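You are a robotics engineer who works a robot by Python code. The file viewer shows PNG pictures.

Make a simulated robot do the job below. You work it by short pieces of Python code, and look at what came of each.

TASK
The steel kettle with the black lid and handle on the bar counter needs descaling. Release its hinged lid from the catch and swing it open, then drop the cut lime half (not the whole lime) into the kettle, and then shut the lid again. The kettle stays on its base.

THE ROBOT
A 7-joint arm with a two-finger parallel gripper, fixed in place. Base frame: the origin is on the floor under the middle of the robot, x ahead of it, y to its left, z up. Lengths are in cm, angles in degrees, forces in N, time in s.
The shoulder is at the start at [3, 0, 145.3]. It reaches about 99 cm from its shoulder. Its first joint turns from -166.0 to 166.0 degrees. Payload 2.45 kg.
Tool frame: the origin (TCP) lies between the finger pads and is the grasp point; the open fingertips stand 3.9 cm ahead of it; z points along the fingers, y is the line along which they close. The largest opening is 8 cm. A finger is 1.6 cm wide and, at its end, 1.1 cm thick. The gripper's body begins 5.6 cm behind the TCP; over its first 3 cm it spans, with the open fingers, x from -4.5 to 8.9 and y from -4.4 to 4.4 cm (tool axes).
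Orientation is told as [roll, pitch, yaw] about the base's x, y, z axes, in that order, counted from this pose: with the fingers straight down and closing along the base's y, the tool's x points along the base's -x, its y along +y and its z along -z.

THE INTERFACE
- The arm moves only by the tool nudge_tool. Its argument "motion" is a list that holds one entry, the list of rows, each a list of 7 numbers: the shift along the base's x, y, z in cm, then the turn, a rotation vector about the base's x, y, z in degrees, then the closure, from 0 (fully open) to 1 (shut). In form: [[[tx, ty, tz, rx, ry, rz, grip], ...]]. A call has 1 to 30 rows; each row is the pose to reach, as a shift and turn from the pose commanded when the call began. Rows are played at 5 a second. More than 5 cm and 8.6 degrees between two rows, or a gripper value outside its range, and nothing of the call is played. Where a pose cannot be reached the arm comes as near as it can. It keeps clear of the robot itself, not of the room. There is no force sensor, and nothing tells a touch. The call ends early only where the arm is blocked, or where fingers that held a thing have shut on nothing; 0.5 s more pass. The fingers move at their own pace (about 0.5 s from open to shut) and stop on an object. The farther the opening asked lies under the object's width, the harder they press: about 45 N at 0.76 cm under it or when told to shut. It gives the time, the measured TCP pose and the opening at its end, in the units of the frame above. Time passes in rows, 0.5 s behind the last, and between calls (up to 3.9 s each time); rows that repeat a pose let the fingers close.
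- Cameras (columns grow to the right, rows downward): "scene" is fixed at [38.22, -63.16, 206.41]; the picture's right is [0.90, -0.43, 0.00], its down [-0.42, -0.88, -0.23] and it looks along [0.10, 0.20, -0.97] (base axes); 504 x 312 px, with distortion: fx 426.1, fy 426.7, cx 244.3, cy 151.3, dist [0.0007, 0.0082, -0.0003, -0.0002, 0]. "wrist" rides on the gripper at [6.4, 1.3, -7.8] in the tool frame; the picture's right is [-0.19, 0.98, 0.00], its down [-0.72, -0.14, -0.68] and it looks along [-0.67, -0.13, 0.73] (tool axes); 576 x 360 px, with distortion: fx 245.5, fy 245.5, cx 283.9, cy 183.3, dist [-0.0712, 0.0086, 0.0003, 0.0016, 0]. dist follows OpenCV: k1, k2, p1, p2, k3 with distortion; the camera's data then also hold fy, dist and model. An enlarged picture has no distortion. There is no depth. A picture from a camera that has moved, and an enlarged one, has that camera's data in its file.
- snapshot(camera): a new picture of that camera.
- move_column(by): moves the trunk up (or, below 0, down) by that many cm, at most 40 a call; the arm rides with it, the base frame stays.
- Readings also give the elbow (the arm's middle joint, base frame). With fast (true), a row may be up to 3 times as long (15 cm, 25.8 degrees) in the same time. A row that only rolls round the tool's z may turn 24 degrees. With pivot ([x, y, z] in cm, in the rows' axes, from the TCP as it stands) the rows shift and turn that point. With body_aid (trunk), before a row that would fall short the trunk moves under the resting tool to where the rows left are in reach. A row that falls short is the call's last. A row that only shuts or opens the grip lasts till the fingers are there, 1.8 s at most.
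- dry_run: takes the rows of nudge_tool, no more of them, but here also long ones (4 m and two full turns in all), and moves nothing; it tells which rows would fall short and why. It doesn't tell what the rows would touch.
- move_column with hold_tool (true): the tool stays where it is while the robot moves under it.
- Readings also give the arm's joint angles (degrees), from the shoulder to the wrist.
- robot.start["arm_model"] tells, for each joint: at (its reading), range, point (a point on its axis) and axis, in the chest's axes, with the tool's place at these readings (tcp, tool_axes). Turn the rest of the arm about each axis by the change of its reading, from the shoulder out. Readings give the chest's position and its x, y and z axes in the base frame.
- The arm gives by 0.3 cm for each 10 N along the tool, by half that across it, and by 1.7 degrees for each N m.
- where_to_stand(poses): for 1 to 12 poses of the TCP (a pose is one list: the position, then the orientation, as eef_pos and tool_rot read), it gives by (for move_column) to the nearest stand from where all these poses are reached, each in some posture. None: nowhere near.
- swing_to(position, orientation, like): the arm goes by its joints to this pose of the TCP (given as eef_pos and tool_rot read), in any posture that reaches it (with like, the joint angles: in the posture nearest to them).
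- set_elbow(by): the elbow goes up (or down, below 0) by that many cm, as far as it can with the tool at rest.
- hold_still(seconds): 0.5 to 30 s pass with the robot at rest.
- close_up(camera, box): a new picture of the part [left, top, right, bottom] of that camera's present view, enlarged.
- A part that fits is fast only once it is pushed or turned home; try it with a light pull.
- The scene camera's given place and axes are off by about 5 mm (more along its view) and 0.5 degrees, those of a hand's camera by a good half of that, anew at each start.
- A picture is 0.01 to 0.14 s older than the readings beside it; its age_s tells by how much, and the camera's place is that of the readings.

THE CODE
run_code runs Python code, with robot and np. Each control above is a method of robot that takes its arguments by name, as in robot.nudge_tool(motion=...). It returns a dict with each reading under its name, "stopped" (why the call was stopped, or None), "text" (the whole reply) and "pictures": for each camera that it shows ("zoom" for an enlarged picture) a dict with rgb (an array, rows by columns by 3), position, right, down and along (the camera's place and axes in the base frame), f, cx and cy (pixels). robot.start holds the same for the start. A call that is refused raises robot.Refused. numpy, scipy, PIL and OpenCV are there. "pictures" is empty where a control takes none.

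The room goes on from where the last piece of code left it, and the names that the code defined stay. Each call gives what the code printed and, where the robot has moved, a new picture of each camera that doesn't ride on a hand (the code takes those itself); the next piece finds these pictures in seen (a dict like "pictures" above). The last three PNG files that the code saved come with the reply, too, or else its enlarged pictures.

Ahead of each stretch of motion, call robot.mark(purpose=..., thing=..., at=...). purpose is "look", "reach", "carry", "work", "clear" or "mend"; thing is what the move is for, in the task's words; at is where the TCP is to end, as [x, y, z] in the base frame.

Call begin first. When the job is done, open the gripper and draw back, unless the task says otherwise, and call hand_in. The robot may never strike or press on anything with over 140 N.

Request:
begin()

```text
The code runs in /workdir/runs/start0.
time_s: 0.0
eef_pos: [18.22, -44.99, 145.44]
tool_rot: [0.0, 0.0, 0.0]
width: 8.0
joint angles: [69.7, 14.9, -2.1, 109.1, 0.6, 56.0, -72.0]
elbow: [7.84, -13.34, 183.69]
trunk travel left (down, up): [-48.2, 5.8]
chest position: [-0.03, -0.04, 145.25]
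chest axes: [[1.0, 0.0003, -0.0002], [-0.0003, 1.0, 0.0001], [0.0002, -0.0001, 1.0]]
at 0 s; pictures: scene
```

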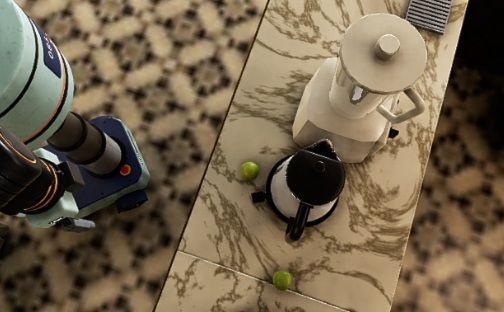

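```python
print(robot.start.keys())
for k,v in robot.start.items():
    if k!='pictures': print(k,v)
for k,p in robot.start['pictures'].items():
    print(k,{a:b for a,b in p.items() if a!='rgb'})
from PIL import Image
def save(p,n):
    Image.fromarray(p['rgb']).save(n)
z1=robot.close_up(camera='scene',box=[230,125,370,255]); 
print(z1['text']); 
z1=z1['pictures']['zoom']; save(z1,'z1.png'); print(z1['rgb'].shape,{a:b for a,b in z1.items() if a!='rgb'})
w0=robot.snapshot(camera='wrist')['pictures']['wrist']; save(w0,'w0.png'); print({a:b for a,b in w0.items() if a!='rgb'})
```

```text
dict_keys(['stopped', 'text', 'time_s', 'eef_pos', 'tool_rot', 'width', 'joint angles', 'elbow', 'trunk travel left (down, up)', 'chest position', 'chest axes', 'pictures', 'arm_model'])
stopped None
text time_s: 0.0
eef_pos: [18.22, -44.99, 145.44]
tool_rot: [0.0, 0.0, 0.0]
width: 8.0
joint angles: [69.7, 14.9, -2.1, 109.1, 0.6, 56.0, -72.0]
elbow: [7.84, -13.34, 183.69]
trunk travel left (down, up): [-48.2, 5.8]
chest position: [-0.03, -0.04, 145.25]
chest axes: [[1.0, 0.0003, -0.0002], [-0.0003, 1.0, 0.0001], [0.0002, -0.0001, 1.0]]
time_s 0.0
eef_pos [18.22, -44.99, 145.44]
tool_rot [0.0, 0.0, 0.0]
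width 8.0
joint angles [69.7, 14.9, -2.1, 109.1, 0.6, 56.0, -72.0]
elbow [7.84, -13.34, 183.69]
trunk travel left (down, up) [-48.2, 5.8]
chest position [-0.03, -0.04, 145.25]
chest axes [[1.0, 0.0003, -0.0002], [-0.0003, 1.0, 0.0001], [0.0002, -0.0001, 1.0]]
arm_model {'at': [69.68, 14.94, -2.06, 109.08, 0.64, 55.99, -72.04], 'range': [[-164.0, 164.0], [-84.0, 118.0], [-147.0, 147.0], [2.0, 147.0], [-164.0, 164.0], [-115.0, 115.0], [-172.0, 172.0]], 'point': [[2.97, 0.01, -17.28], [2.97, 0.02, 0.03], [4.05, -2.93, 11.79], [7.78, -13.42, 38.2], [11.58, -24.95, 34.78], [18.09, -45.03, 20.54], [18.1, -45.03, 13.54]], 'axis': [[0.0002, -0.0001, -1.0], [0.9377, 0.3473, 0.0002], [0.0893, -0.2417, 0.9662], [0.9492, 0.3146, -0.0091], [0.256, -0.7886, -0.5591], [0.9512, 0.3086, 0.0003], [0.0003, -0.0001, -1.0]], 'slides': [False, False, False, False, False, False, False], 'tcp': [18.1, -45.03, 0.18], 'tool_axes': [[-1.0, -0.0003, -0.0003], [-0.0003, 1.0, -0.0001], [0.0003, -0.0001, -1.0]]}
scene {'position': array([ 38.22, -63.16, 206.41]), 'right': array([ 0.9021, -0.4315,  0.    ]), 'down': array([-0.4202, -0.8786, -0.2267]), 'along': array([ 0.0978,  0.2045, -0.974 ]), 'f': 426.1, 'cx': 244.3, 'cy': 151.3, 'fy': 426.7, 'dist': array([ 0.0007,  0.0082, -0.0003, -0.0002,  0.    ]), 'model': 'radial', 'age_s': 0.081}
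wrist {'position': array([ 11.65, -43.84, 153.35]), 'right': array([1.936e-01, 9.810e-01, 1.000e-04]), 'down': array([ 0.7182, -0.1418,  0.6813]), 'along': array([ 0.6684, -0.1318, -0.732 ]), 'f': 245.5, 'cx': 283.9, 'cy': 183.3, 'fy': 245.5, 'dist': array([-0.0712,  0.0086,  0.0003,  0.0016,  0.    ]), 'model': 'radial', 'age_s': 0.044}
2.41 times; it has an f, cx and cy of its own
(313, 504, 3) {'position': array([ 38.22, -63.16, 206.41]), 'right': array([ 0.9021, -0.4315,  0.    ]), 'down': array([-0.4202, -0.8786, -0.2267]), 'along': array([ 0.0978,  0.2045, -0.974 ]), 'f': 1025.8, 'cx': 117.8, 'cy': 63.1, 'age_s': 0.081}
{'position': array([ 11.65, -43.84, 153.35]), 'right': array([1.936e-01, 9.810e-01, 1.000e-04]), 'down': array([ 0.7182, -0.1418,  0.6813]), 'along': array([ 0.6684, -0.1318, -0.732 ]), 'f': 245.5, 'cx': 283.9, 'cy': 183.3, 'fy': 245.5, 'dist': array([-0.0712,  0.0086,  0.0003,  0.0016,  0.    ]), 'model': 'radial', 'age_s': 0.044}
at 0 s; pictures: z1.png, w0.png
```

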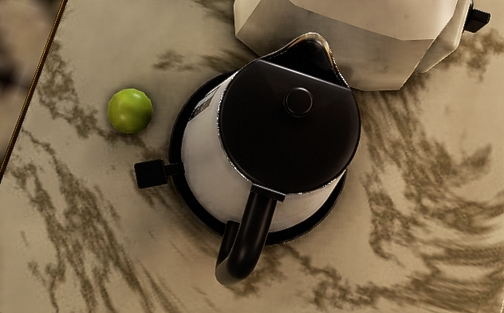

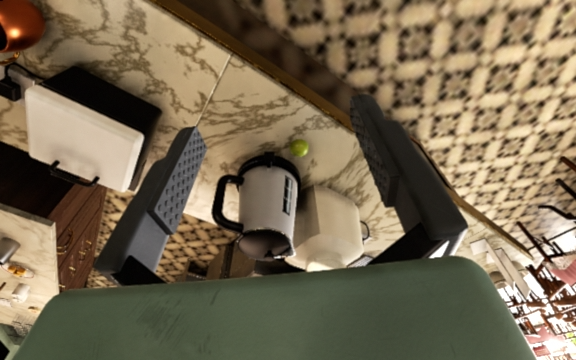

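```python
import cv2
def zoom(cam,box,n=None,rot=False,sc=2):
    z=robot.close_up(camera=cam,box=box)['pictures']['zoom']
    if n:
        im=z['rgb']
        if rot: im=im[::-1,::-1]
        im=cv2.resize(im,None,fx=sc,fy=sc,interpolation=cv2.INTER_CUBIC)
        Image.fromarray(im).save(n)
    return z
zk=zoom('wrist',[200,135,330,275],'a.png',True)
zl1=zoom('scene',[208,145,292,197]); zl2=zoom('scene',[240,255,324,307])
Image.fromarray(np.hstack([zl1['rgb'],zl2['rgb']])).save('b.png')
zs=zoom('scene',[265,135,365,215])
im=(255*(zs['rgb']/255.)**0.5).astype(np.uint8)
Image.fromarray(cv2.resize(im,None,fx=2,fy=2,interpolation=cv2.INTER_CUBIC)).save('c.png')
```

```text
at 0 s; pictures: a.png, b.png, c.png
```

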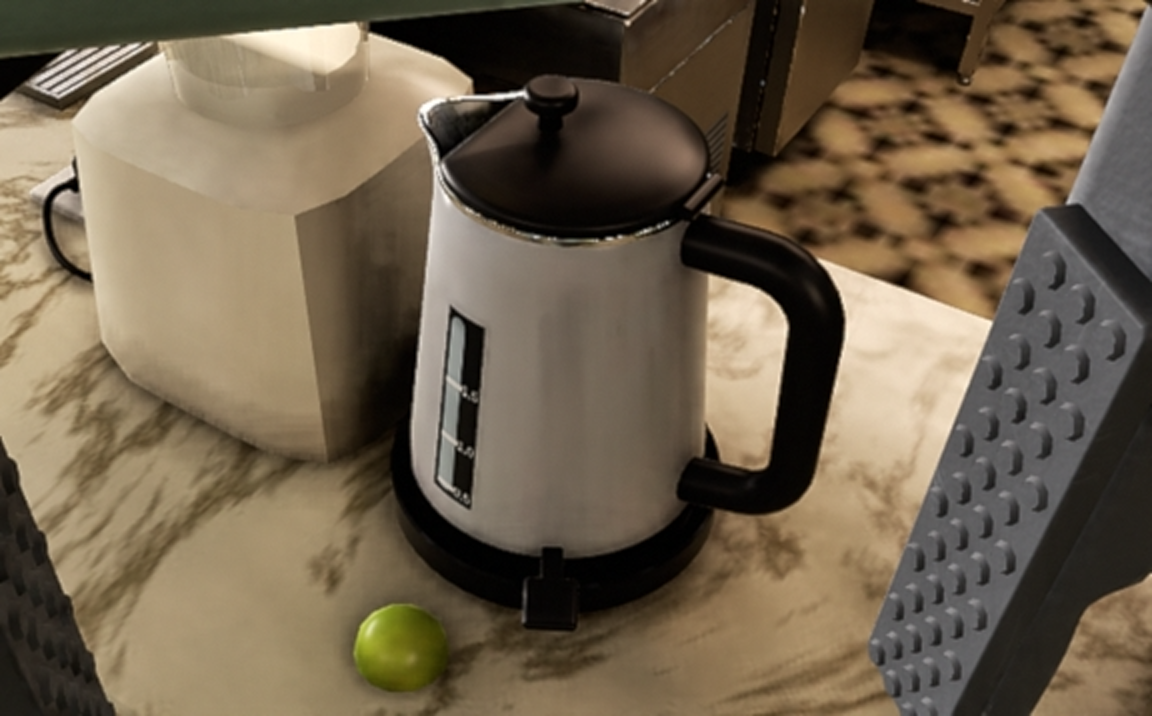

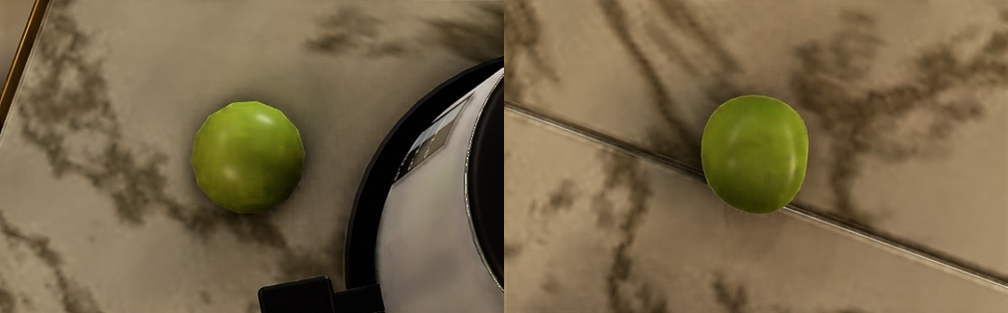

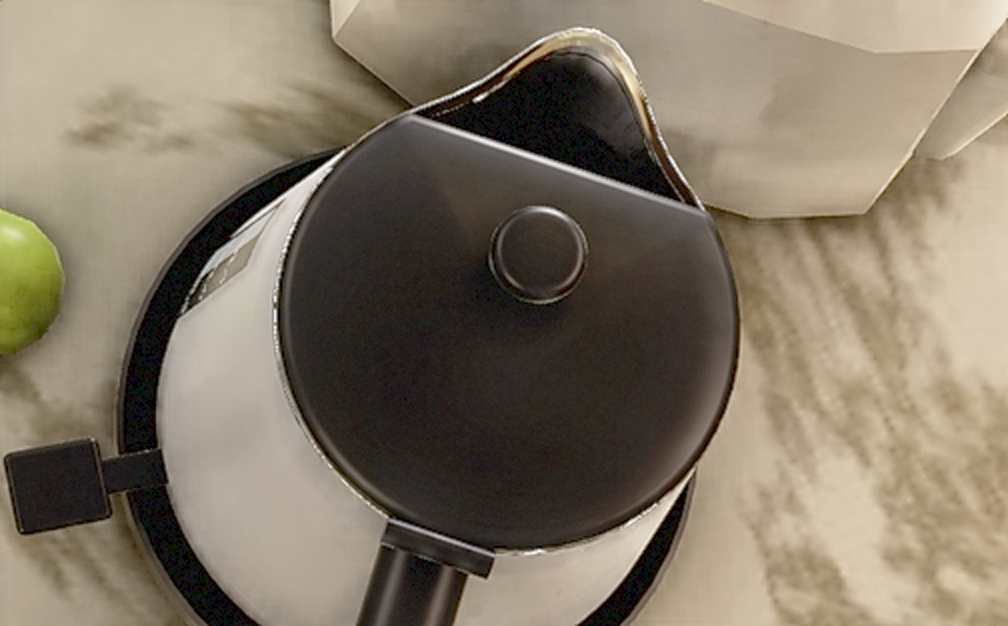

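```python
def zoom(cam,box,n=None,rot=False,sc=2,g=1.0):
    z=robot.close_up(camera=cam,box=box)['pictures']['zoom']
    if n: show(z,n,rot,sc,g)
    return z
def show(z,n,rot=False,sc=2,g=1.0,pts=None):
    im=(255*(z['rgb']/255.)**g).astype(np.uint8)
    im=cv2.resize(im,None,fx=sc,fy=sc,interpolation=cv2.INTER_CUBIC)
    if pts is not None:
        for P in pts:
            u=proj(z,P); 
            if np.all(np.abs(u)<5000): cv2.circle(im,(int(round((u[0]+.5)*sc-.5)),int(round((u[1]+.5)*sc-.5))),1,(255,0,0),-1)
    if rot: im=im[::-1,::-1]
    Image.fromarray(np.ascontiguousarray(im)).save(n)
def K(p): return np.array([[p['f'],0,p['cx']],[0,p.get('fy',p['f']),p['cy']],[0,0,1.]])
def ray(p,u,v):
    d=p.get('dist',None)
    if d is None: d=np.zeros(5)
    x,y=cv2.undistortPoints(np.array([[[u,v]]],float),K(p),np.array(d,float))[0,0]
    r=x*np.array(p['right'])+y*np.array(p['down'])+np.array(p['along'])
    return np.array(p['position'],float),r/np.linalg.norm(r)
def proj(p,P):
    d=p.get('dist',None)
    if d is None: d=np.zeros(5)
    q=np.array(P,float)-p['position']; c=np.array([q@p['right'],q@p['down'],q@p['along']])
    return cv2.projectPoints(c.reshape(1,1,3),np.zeros(3),np.zeros(3),K(p),np.array(d,float))[0][0,0]
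def tri(*rs):
    A=np.zeros((3,3));b=np.zeros(3)
    for o,d in rs:
        M=np.eye(3)-np.outer(d,d);A+=M;b+=M@o
    P=np.linalg.solve(A,b)
    return P.round(2),[round(float(np.linalg.norm(np.cross(P-o,d))),2) for o,d in rs]
def onz(r,z):
    o,d=r; return (o+d*(z-o[2])/d[2]).round(2)
zk2=zoom('wrist',[220,212,316,272],'a.png',False,2,0.6)
zl3=zoom('wrist',[250,118,346,178],'b.png',False,2,0.8)
zl4=zoom('wrist',[130,90,250,200],'c.png',False,2,0.8)
for z in (zk2,zl3,zs,zl1): print(z['rgb'].shape,z['f'],z['cx'],z['cy'])
```

```text
(358, 576, 3) 1436.3 383.3 -168.3
(358, 576, 3) 1451.9 204.0 389.4
(313, 504, 3) 1667.0 -24.8 63.6
(313, 504, 3) 2556.0 217.6 37.9
at 0 s; pictures: a.png, b.png, c.png
```

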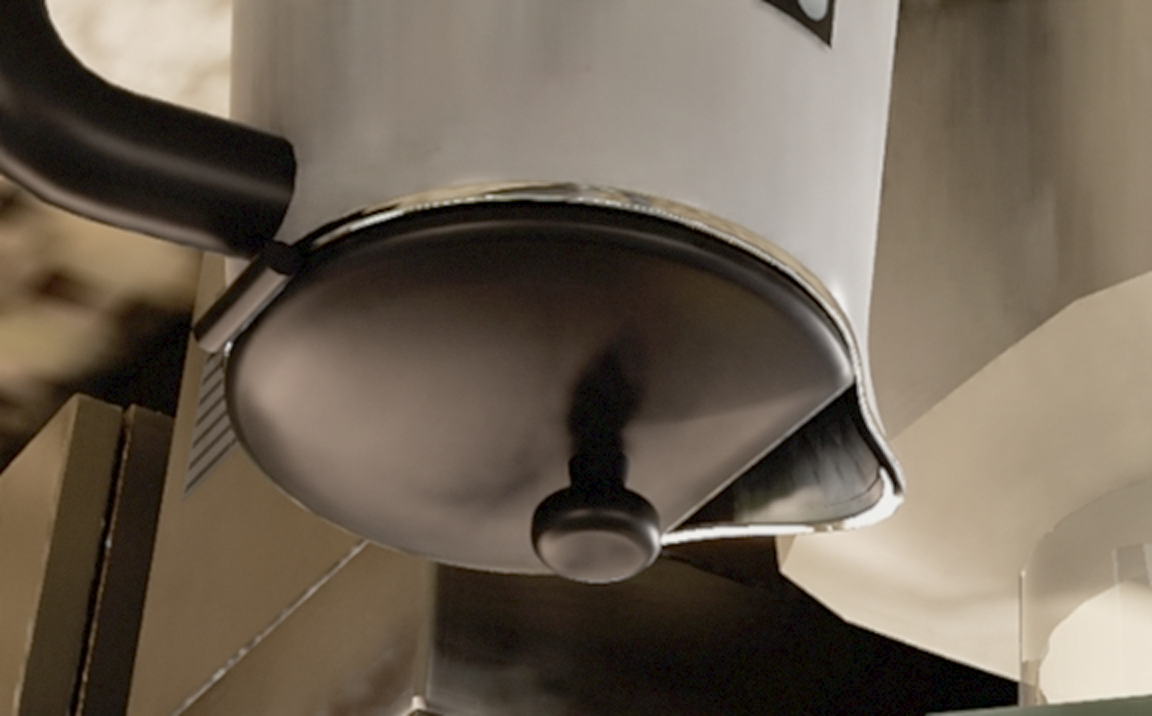

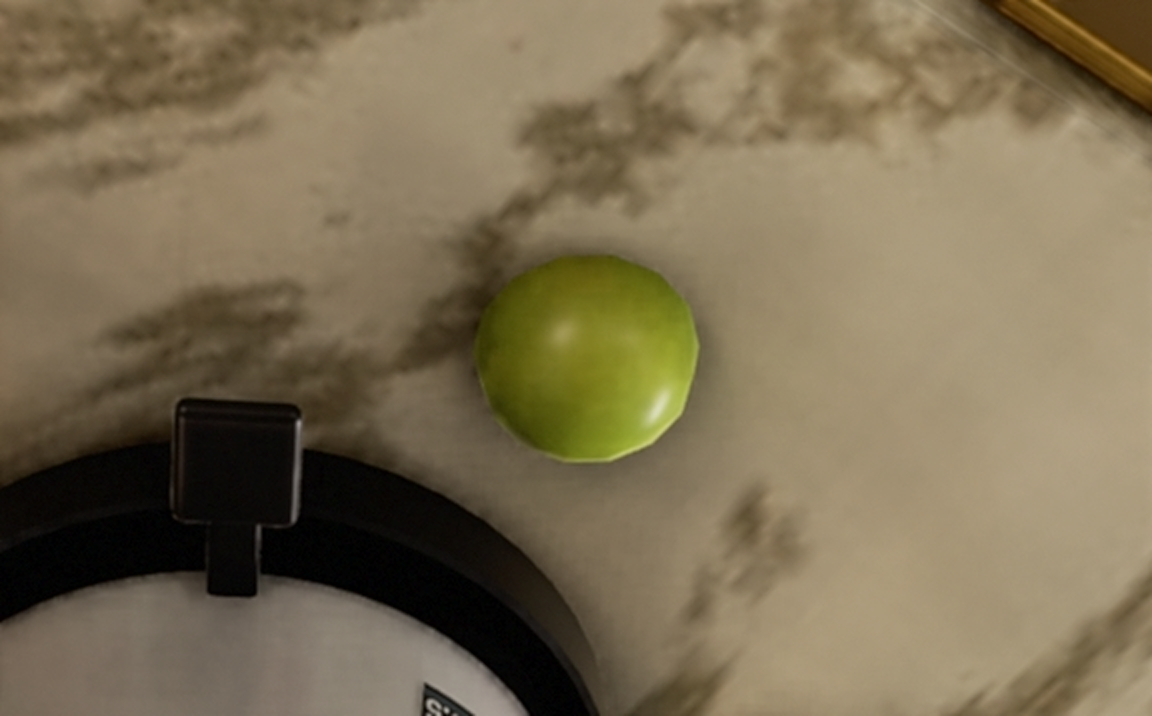

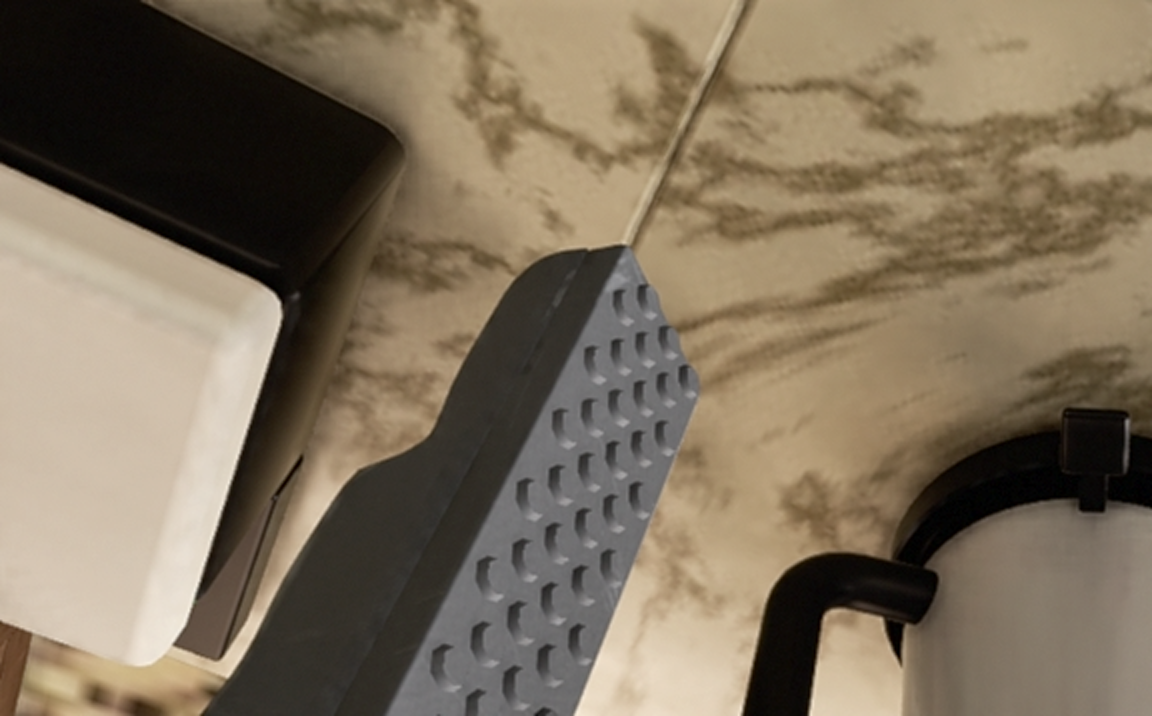

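```python
def r2(p,u,v,sc=2): return ray(p,(u+.5)/sc-.5,(v+.5)/sc-.5)
print('knob top',tri(r2(zs,540,252),r2(zk2,597,553)))
print('hinge near',tri(r2(zs,385,533),r2(zk2,283,258)))
print('hinge far',tri(r2(zs,491,565),r2(zk2,207,338)))
print('lid corner near',tri(r2(zs,410,115),r2(zk2,853,380)))
print('spout tip',tri(r2(zs,590,30),r2(zk2,900,500)))
print('switch top center',tri(r2(zs,58,485),r2(zk2 if 0 else zl3,236,468)))
print('switch root',tri(r2(zs,164,467),r2(zl3,232,596)))
print('lime',tri(ray(zl1,248,157),r2(zl3,587,358)))
print('marble mark',tri(ray(zl1,345,35),r2(zl3,762,535)))
print('marble mark2',tri(ray(zl1,135,210),r2(zl3,545,130)))
print(robot.where_to_stand(poses=[[52,-55,132,0,0,0],[47,-48,110,0,0,0]]))
```

```text
knob top (array([ 57.8 , -55.72, 126.14]), [0.39, 0.39])
hinge near (array([ 51.65, -60.07, 123.38]), [0.39, 0.39])
hinge far (array([ 53.57, -62.  , 123.56]), [0.49, 0.49])
lid corner near (array([ 57.15, -50.85, 123.51]), [0.35, 0.35])
spout tip (array([ 62.54, -50.79, 122.86]), [0.39, 0.39])
switch top center (array([ 46.27, -53.82, 105.61]), [0.45, 0.45])
switch root (array([ 49.42, -54.7 , 105.74]), [0.41, 0.41])
lime (array([ 47.54, -46.67, 101.83]), [0.36, 0.36])
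marble mark (array([ 53.62, -43.57, 101.08]), [0.32, 0.32])
marble mark2 (array([ 42.35, -46.63, 101.18]), [0.44, 0.44])
{'stopped': None, 'text': 'by: 0.0', 'by': 0.0, 'pictures': {}}
at 0 s; pictures: scene
```

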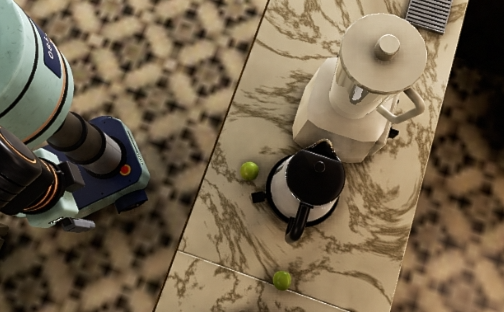

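```python
zb=zoom('scene',[270,0,450,180],'a.png',False,2,0.9)
zg=zoom('scene',[0,120,160,260],'b.png',False,2,0.6)
zwb=zoom('wrist',[200,140,380,280],'c.png',False,2,0.7)
```

```text
at 0 s; pictures: a.png, b.png, c.png
```

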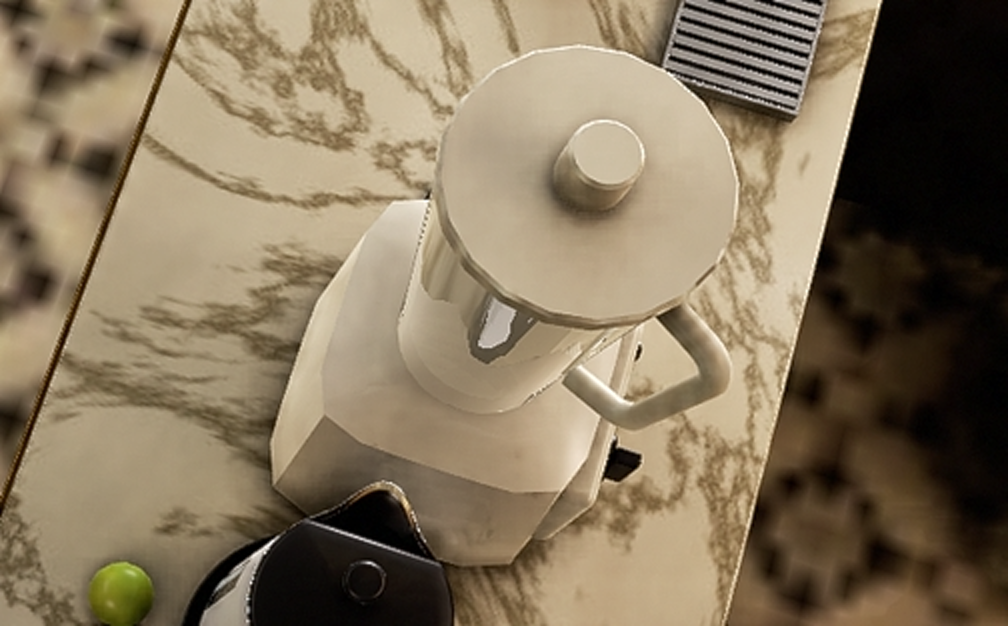

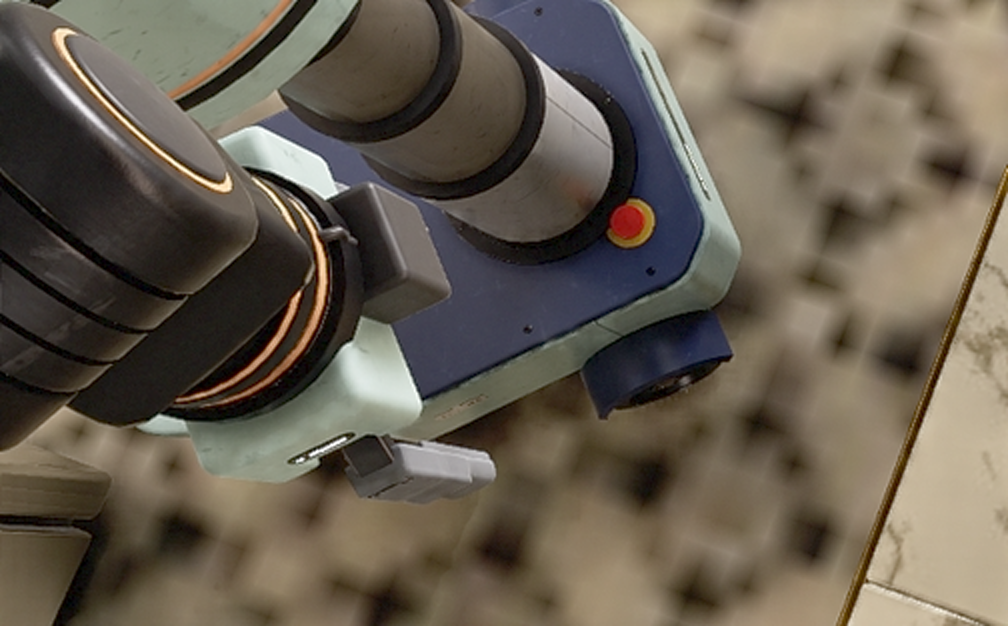

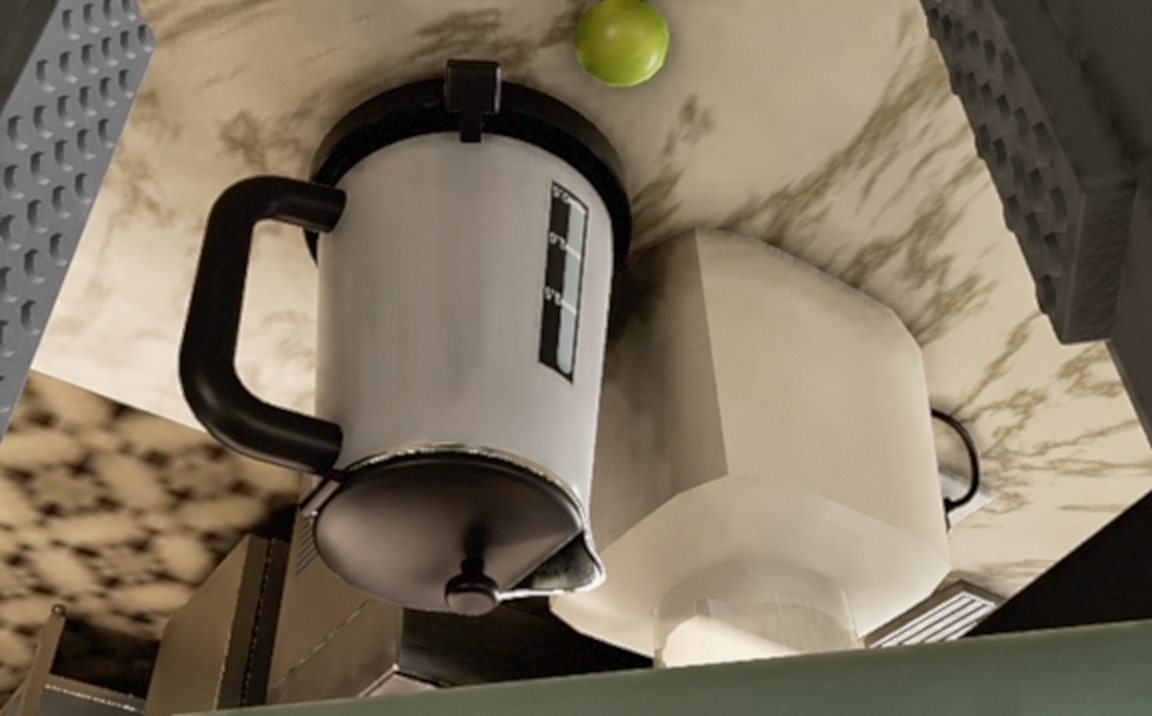

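```python
print('blender corner top',tri(r2(zb,325,413),r2(zwb,727,475)))
print('blender corner bot',tri(r2(zb,274,485),r2(zwb,697,228)))
print('neck centre',tri(r2(zb,487,330),r2(zwb,752,612)))
for z in (135,140,145,150): print(z,onz(r2(zb,587,181),z),np.linalg.norm(onz(r2(zb,587,181),z)-onz(r2(zb,738,181),z)))
for z in (151,153,156,159): print('hand',z,onz(r2(zg,205,470),z),onz(r2(zg,415,440),z),onz(r2(zg,260,130),z),onz(r2(zg,325,160),z))
print('handle',tri(ray(z1,230,280),r2(zwb,195,400)))
from scipy.spatial.transform import Rotation as Ro
R0=np.diag([-1.,1,-1])
def Rtool(rpy): return Ro.from_euler('xyz',rpy,degrees=True).as_matrix()@R0
def rpy(R): return Ro.from_matrix(R@R0).as_euler('xyz',degrees=True)
def rot(ax,deg): return Ro.from_rotvec(np.array(ax,float)/np.linalg.norm(ax)*np.radians(deg)).as_matrix()
cmdP=np.array(robot.start['eef_pos']); cmdR=Rtool(robot.start['tool_rot'])
def rows(poses,P0=None,Rr=None):
    P0=cmdP if P0 is None else P0; Rr=cmdR if Rr is None else Rr
    return [[*map(float,P-P0),*map(float,Ro.from_matrix(R@Rr.T).as_rotvec(degrees=True)),float(g)] for P,R,g in poses]
H=np.array([52.6,-61.0,123.5]); yaw=45.6
d=np.array([np.cos(np.radians(yaw)),np.sin(np.radians(yaw)),0]); ax=np.cross(d,[0,0,1.])
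Kc=np.array([57.8,-55.7,125.7])
for yw in (yaw,yaw-180):
  for lean in (0,15,25):
    Rg=rot(ax,-lean)@Rtool([0,0,yw]); Pg=Kc-Rg[:,2]*3.0
    ps=[(Pg+[0,0,8],Rg,0.4),(Pg,Rg,0.4)]+[(H+rot(ax,t)@(Pg-H),rot(ax,t)@Rg,0.4) for t in range(10,111,10)]
    print(yw,lean,robot.dry_run(motion=[rows(ps)])['text'])
```

```text
blender corner top (array([ 62.58, -44.44, 117.84]), [0.43, 0.43])
blender corner bot (array([ 61.08, -44.28, 101.9 ]), [0.46, 0.46])
neck centre (array([ 73.92, -44.25, 118.89]), [0.46, 0.46])
135 [ 76.17 -42.38 135.  ] 7.890145752772889
140 [ 73.51 -43.83 140.  ] 7.3488638577674
145 [ 70.86 -45.29 145.  ] 6.785226599016429
150 [ 68.2  -46.74 150.  ] 6.239631399369673
hand 151 [ 14.78 -48.43 151.  ] [ 20.52 -50.23 151.  ] [ 19.56 -39.6  151.  ] [ 21.  -41.3 151. ]
hand 153 [ 15.63 -48.96 153.  ] [ 21.16 -50.7  153.  ] [ 20.24 -40.45 153.  ] [ 21.62 -42.09 153.  ]
hand 156 [ 16.9  -49.76 156.  ] [ 22.12 -51.4  156.  ] [ 21.25 -41.72 156.  ] [ 22.56 -43.28 156.  ]
hand 159 [ 18.17 -50.56 159.  ] [ 23.08 -52.1  159.  ] [ 22.26 -43.   159.  ] [ 23.49 -44.46 159.  ]
handle (array([ 47.21, -65.38, 121.89]), [0.16, 0.16])
45.6 0 would fall short: row 1, 4, 5, 6, 7, 8, 9, 10, 11, 12, 13 (row 1: the arm is stretched; short by 0.7 cm and 1.0 degrees; no clear posture reaches the last pose from here; with body_aid the robot looks for a place from which the rows are in reach)
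45.6 15 would fall short: row 1, 5, 6, 7, 8, 9, 10, 11, 12, 13 (row 1: the arm is stretched; short by 0.8 cm and 1.0 degrees; no clear posture reaches the last pose from here; with body_aid the robot looks for a place from which the rows are in reach)
45.6 25 would fall short: row 1, 2, 6, 7, 8, 9, 10, 11, 12, 13 (row 1: the arm is stretched; short by 0.9 cm and 1.0 degrees; no clear posture reaches the last pose from here; with body_aid the robot looks for a place from which the rows are in reach)
-134.4 0 would fall short: row 1, 4, 5, 6, 7, 8, 9, 10, 11, 12, 13 (row 1: the arm is stretched; short by 0.8 cm and 2.0 degrees; no clear posture reaches the last pose from here; with body_aid the robot looks for a place from which the rows are in reach)
-134.4 15 would fall short: row 1, 5, 6, 7, 8, 9, 10, 11, 12, 13 (row 1: the arm is stretched; short by 0.6 cm and 2.0 degrees; no clear posture reaches the last pose from here; with body_aid the robot looks for a place from which the rows are in reach)
-134.4 25 would fall short: row 1, 2, 6, 7, 8, 9, 10, 11, 12, 13 (row 1: the arm is stretched; short by 0.7 cm and 2.0 degrees; no clear posture reaches the last pose from here; with body_aid the robot looks for a place from which the rows are in reach)
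at 0 s; pictures: scene
```

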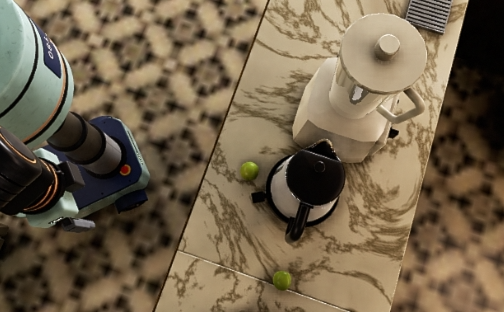

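```python
def Rknob(phi,yaw=yaw):
    d=np.array([np.cos(np.radians(yaw)),np.sin(np.radians(yaw)),0])
    return rot(d,-(90-phi))@Rtool([0,0,yaw-90])
for phi in (45,50,55,60):
    Rg=Rknob(phi); Pg=Kc-Rg[:,2]*3.1
    ps=[(Pg-Rg[:,2]*7,Rg,0.4),(Pg,Rg,0.4)]+[(H+rot(ax,t)@(Pg-H),rot(ax,t)@Rg,0.4) for t in range(10,111,10)]
    Pl,Rl,_=ps[-1]; ps.append((Pl-Rl[:,2]*4,Rl,0.4))
    print(phi,Rg[:,2].round(2),Rg[:,0].round(2),robot.dry_run(motion=[rows(ps)])['text'])
```

```text
45 [ 0.51 -0.49 -0.71] [-0.51  0.49 -0.71] every row is in reach
50 [ 0.46 -0.45 -0.77] [-0.55  0.54 -0.64] every row is in reach
55 [ 0.41 -0.4  -0.82] [-0.59  0.57 -0.57] every row is in reach
60 [ 0.36 -0.35 -0.87] [-0.62  0.61 -0.5 ] every row is in reach
at 0 s; pictures: scene
```

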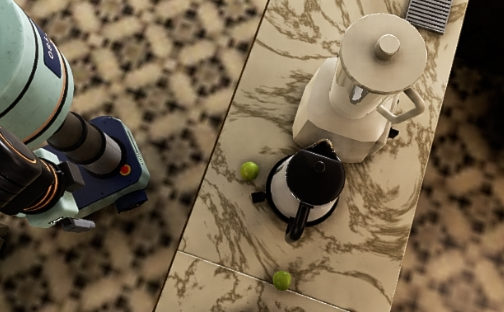

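```python
cmdG=0.0
def ease(n): 
    t=np.arange(1,n+1)/n; return t*t*(3-2*t)
def interpR(Ra,Rb,s): return Ro.from_rotvec(Ro.from_matrix(Rb@Ra.T).as_rotvec()*s).as_matrix()@Ra
def line(P,R,g,n,start=None):
    Pa,Ra,ga=(cmdP,cmdR,cmdG) if start is None else start
    return [(Pa+(np.array(P)-Pa)*s,interpR(Ra,R,s),ga+(g-ga)*s) for s in ease(n)]
def steps(ps):
    q=[(cmdP,cmdR,cmdG)]+ps
    return max(np.linalg.norm(a[0]-b[0]) for a,b in zip(q,q[1:])),max(np.degrees(Ro.from_matrix(a[1]@b[1].T).magnitude()) for a,b in zip(q,q[1:]))
def play(ps,**kw):
    global cmdP,cmdR,cmdG,last
    last=robot.nudge_tool(motion=[rows(ps)],**kw)
    print(last['text'])
    if last['stopped'] is None: cmdP,cmdR,cmdG=np.array(ps[-1][0]),ps[-1][1],ps[-1][2]
    else: print('STOPPED',last['stopped'])
    print('cmd',cmdP.round(2),rpy(cmdR).round(1),'err',(np.array(last['eef_pos'])-cmdP).round(2),Ro.from_matrix(Rtool(last['tool_rot'])@cmdR.T).as_rotvec(degrees=True).round(2))
    return last
Rg=Rknob(55); Pg=Kc-Rg[:,2]*3.1; Ppre=Pg-Rg[:,2]*6
ps=line(Ppre,Rg,0.375,14); print(steps(ps))
robot.mark(purpose='reach',thing='kettle lid',at=Pg.round(1).tolist())
play(ps)
w1=robot.snapshot(camera='wrist')['pictures']['wrist']; show(w1,'a.png',False,2,0.7,pts=[[57.8,-55.72,126.14],[51.65,-60.07,123.38],[53.57,-62,123.56],[47.54,-46.67,101.83]])
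```

```text
(np.float64(4.102164221489578), np.float64(5.957342411181058))
time_s: 3.6
eef_pos: [54.0, -52.03, 133.16]
tool_rot: [0.1, -35.0, -44.7]
width: 4.87
joint angles: [41.1, 43.7, -7.1, 88.6, 21.6, 13.8, -19.5]
elbow: [25.79, -20.45, 172.04]
joints allow a turn about the tool's z of: [230.0, -220.0]
trunk travel left (down, up): [-48.2, 5.8]
chest position: [-0.03, -0.06, 145.25]
chest axes: [[1.0, 0.0003, -0.0002], [-0.0003, 1.0, 0.0002], [0.0002, -0.0002, 1.0]]
cmd [ 54.07 -52.05 133.15] [ -0.  -35.  -44.4] err [-0.07  0.02  0.01] [ 0.06 -0.06 -0.24]
at 4 s; pictures: scene, a.png
```

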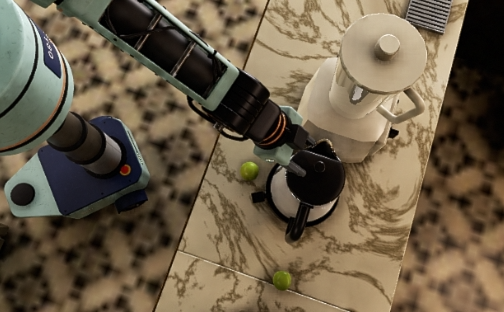

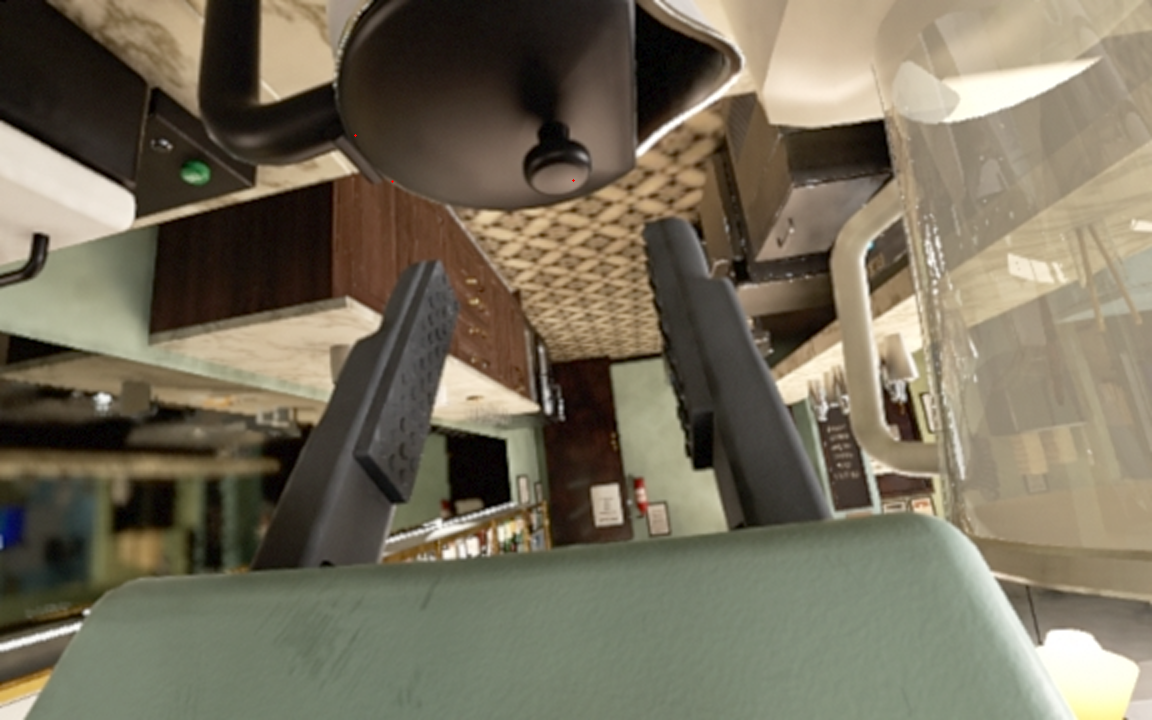

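```python
zk3=zoom('wrist',[230,40,326,100],'a.png',False,2,0.6)
zh3=zoom('wrist',[130,40,226,100],'b.png',False,2,0.5)
zlid=zoom('wrist',[150,0,380,140],'c.png',False,2,0.6)
```

```text
at 4 s; pictures: a.png, b.png, c.png
```

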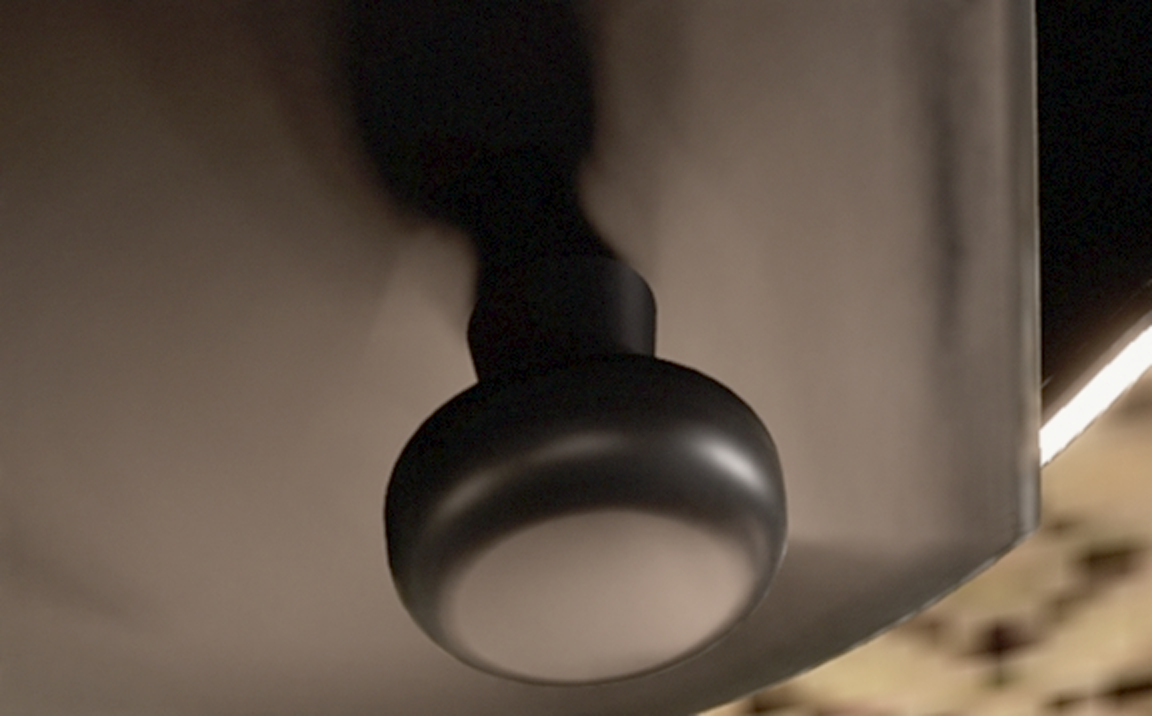

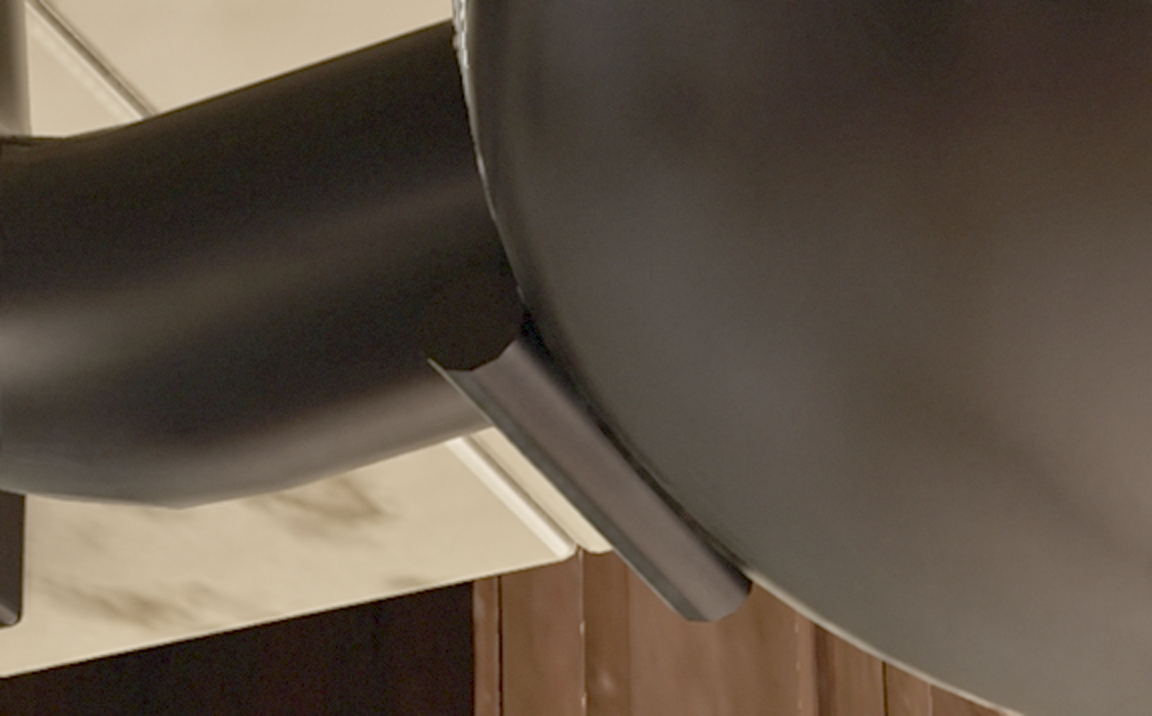

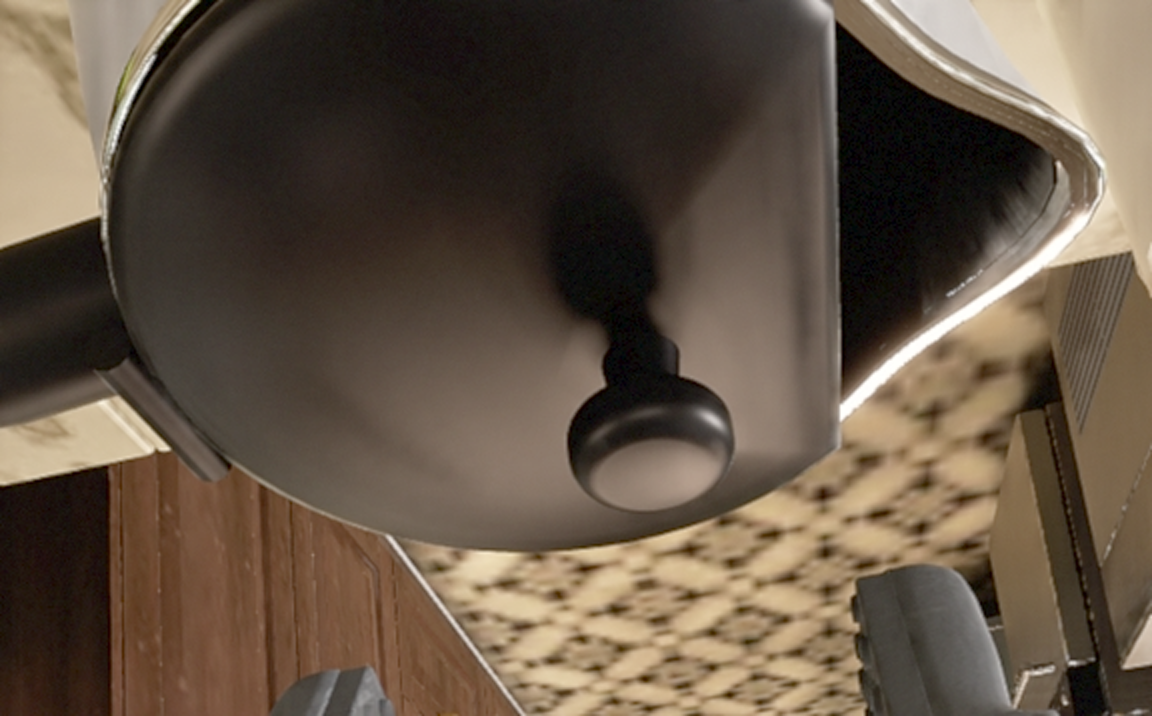

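```python
def toolpose(r): return np.array(r['eef_pos']),Rtool(r['tool_rot'])
T0=toolpose(robot.start); T1=toolpose(last)
def tips(T,w): 
    return [T[0]+T[1]@np.array([x,s*(w/2+t),z]) for s in (1,-1) for x in (-.8,0,.8) for t in (0,1.1) for z in (3.9,)]
zt=zoom('wrist',[185,95,375,185]); show(zt,'a.png',False,2,0.5,pts=tips(T1,4.87))
zst=zoom('scene',[255,140,339,192]); show(zst,'b.png',False,2,0.5,pts=tips(T1,4.87))
show(zg,'c.png',False,2,0.6,pts=tips(T0,8))
print('knob top',tri(r2(zs,540,252),r2(zk2,597,553),r2(zk3,598,596)))
```

```text
knob top (array([ 57.59, -55.76, 126.22]), [0.51, 0.29, 0.27])
at 4 s; pictures: a.png, b.png, c.png
```

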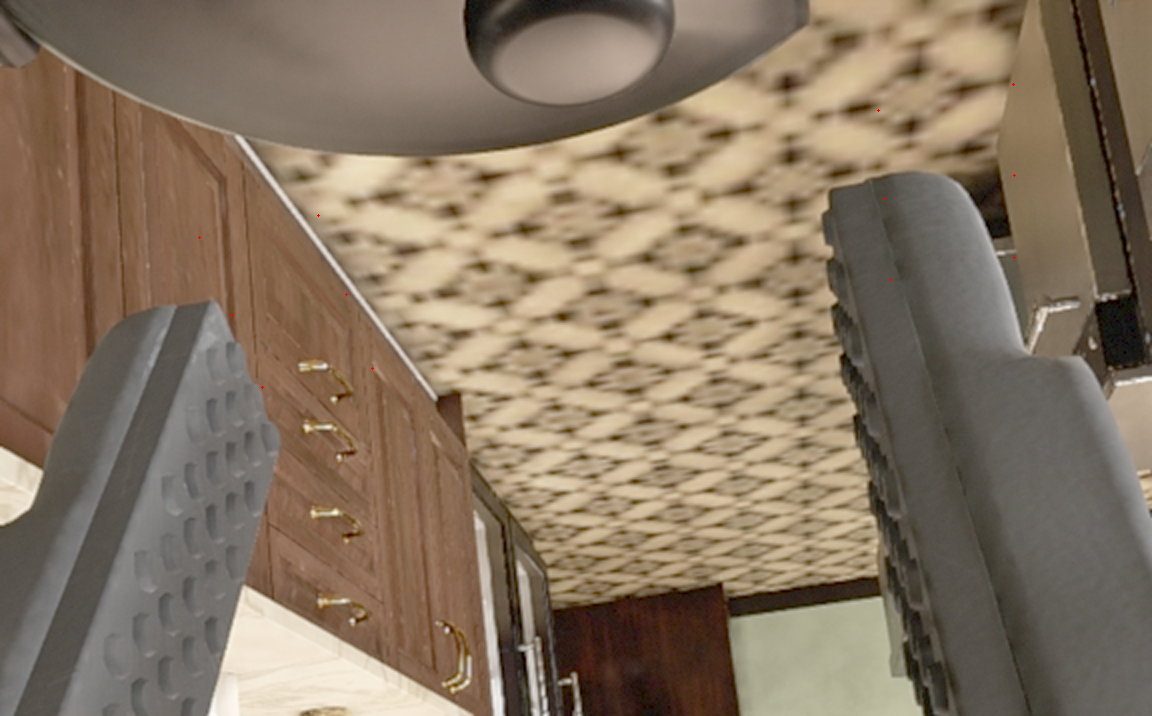

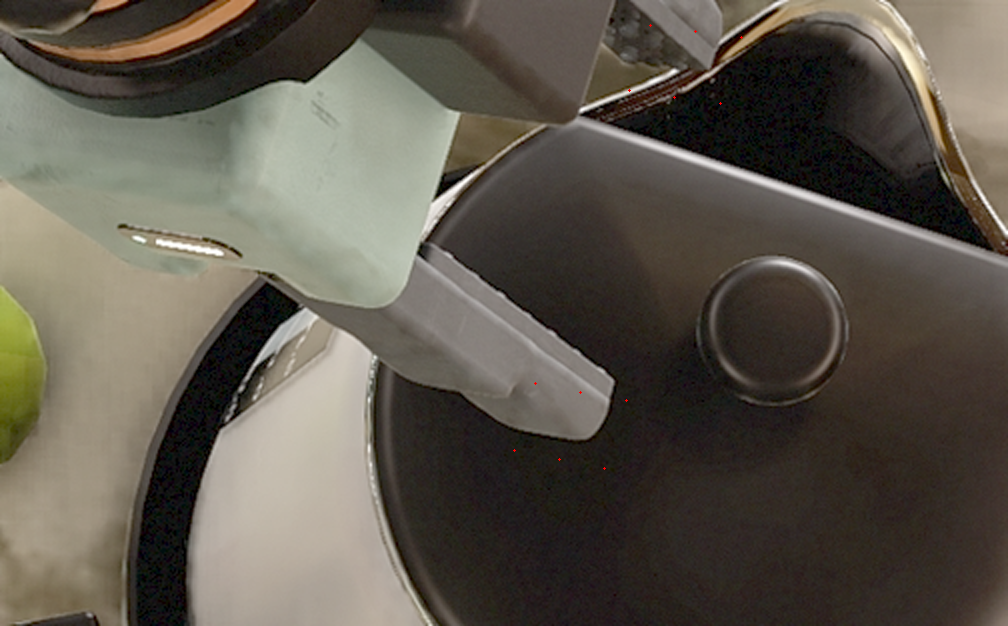

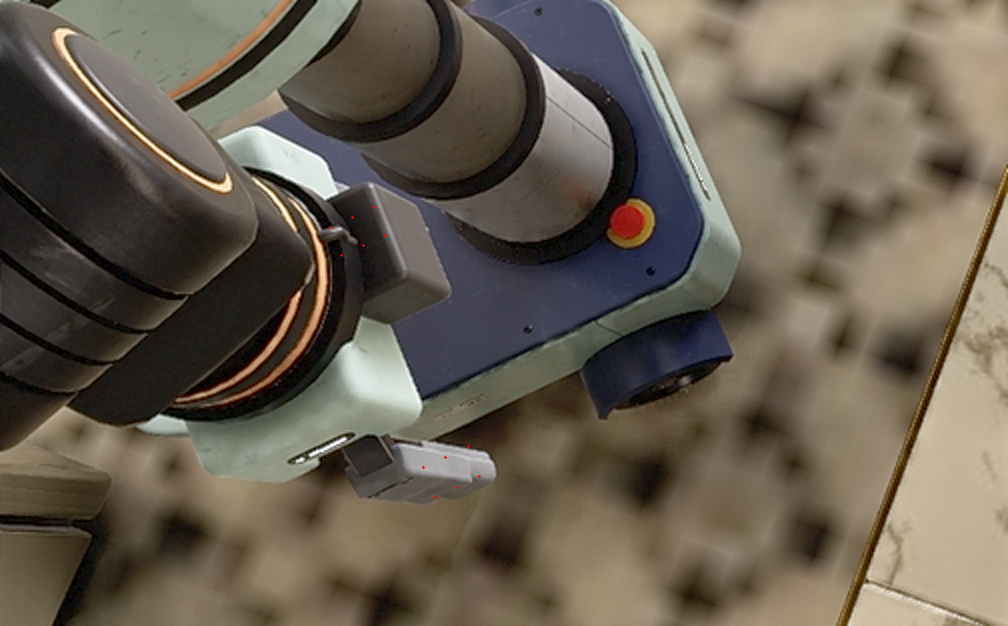

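```python
def crop(p,box,sc,g=0.5):
    l,t,r,b=box
    im=(255*(p['rgb'][t:b,l:r]/255.)**g).astype(np.uint8)
    return cv2.resize(im,None,fx=sc,fy=sc,interpolation=cv2.INTER_CUBIC)
Image.fromarray(crop(w0,[130,80,430,250],4)).save('a.png')
zt2=zoom('wrist',[150,95,400,260],'b.png',False,2,0.5)
zsc=zoom('scene',[225,140,355,245],'c.png',False,2,0.5)
```

```text
at 4 s; pictures: a.png, b.png, c.png
```

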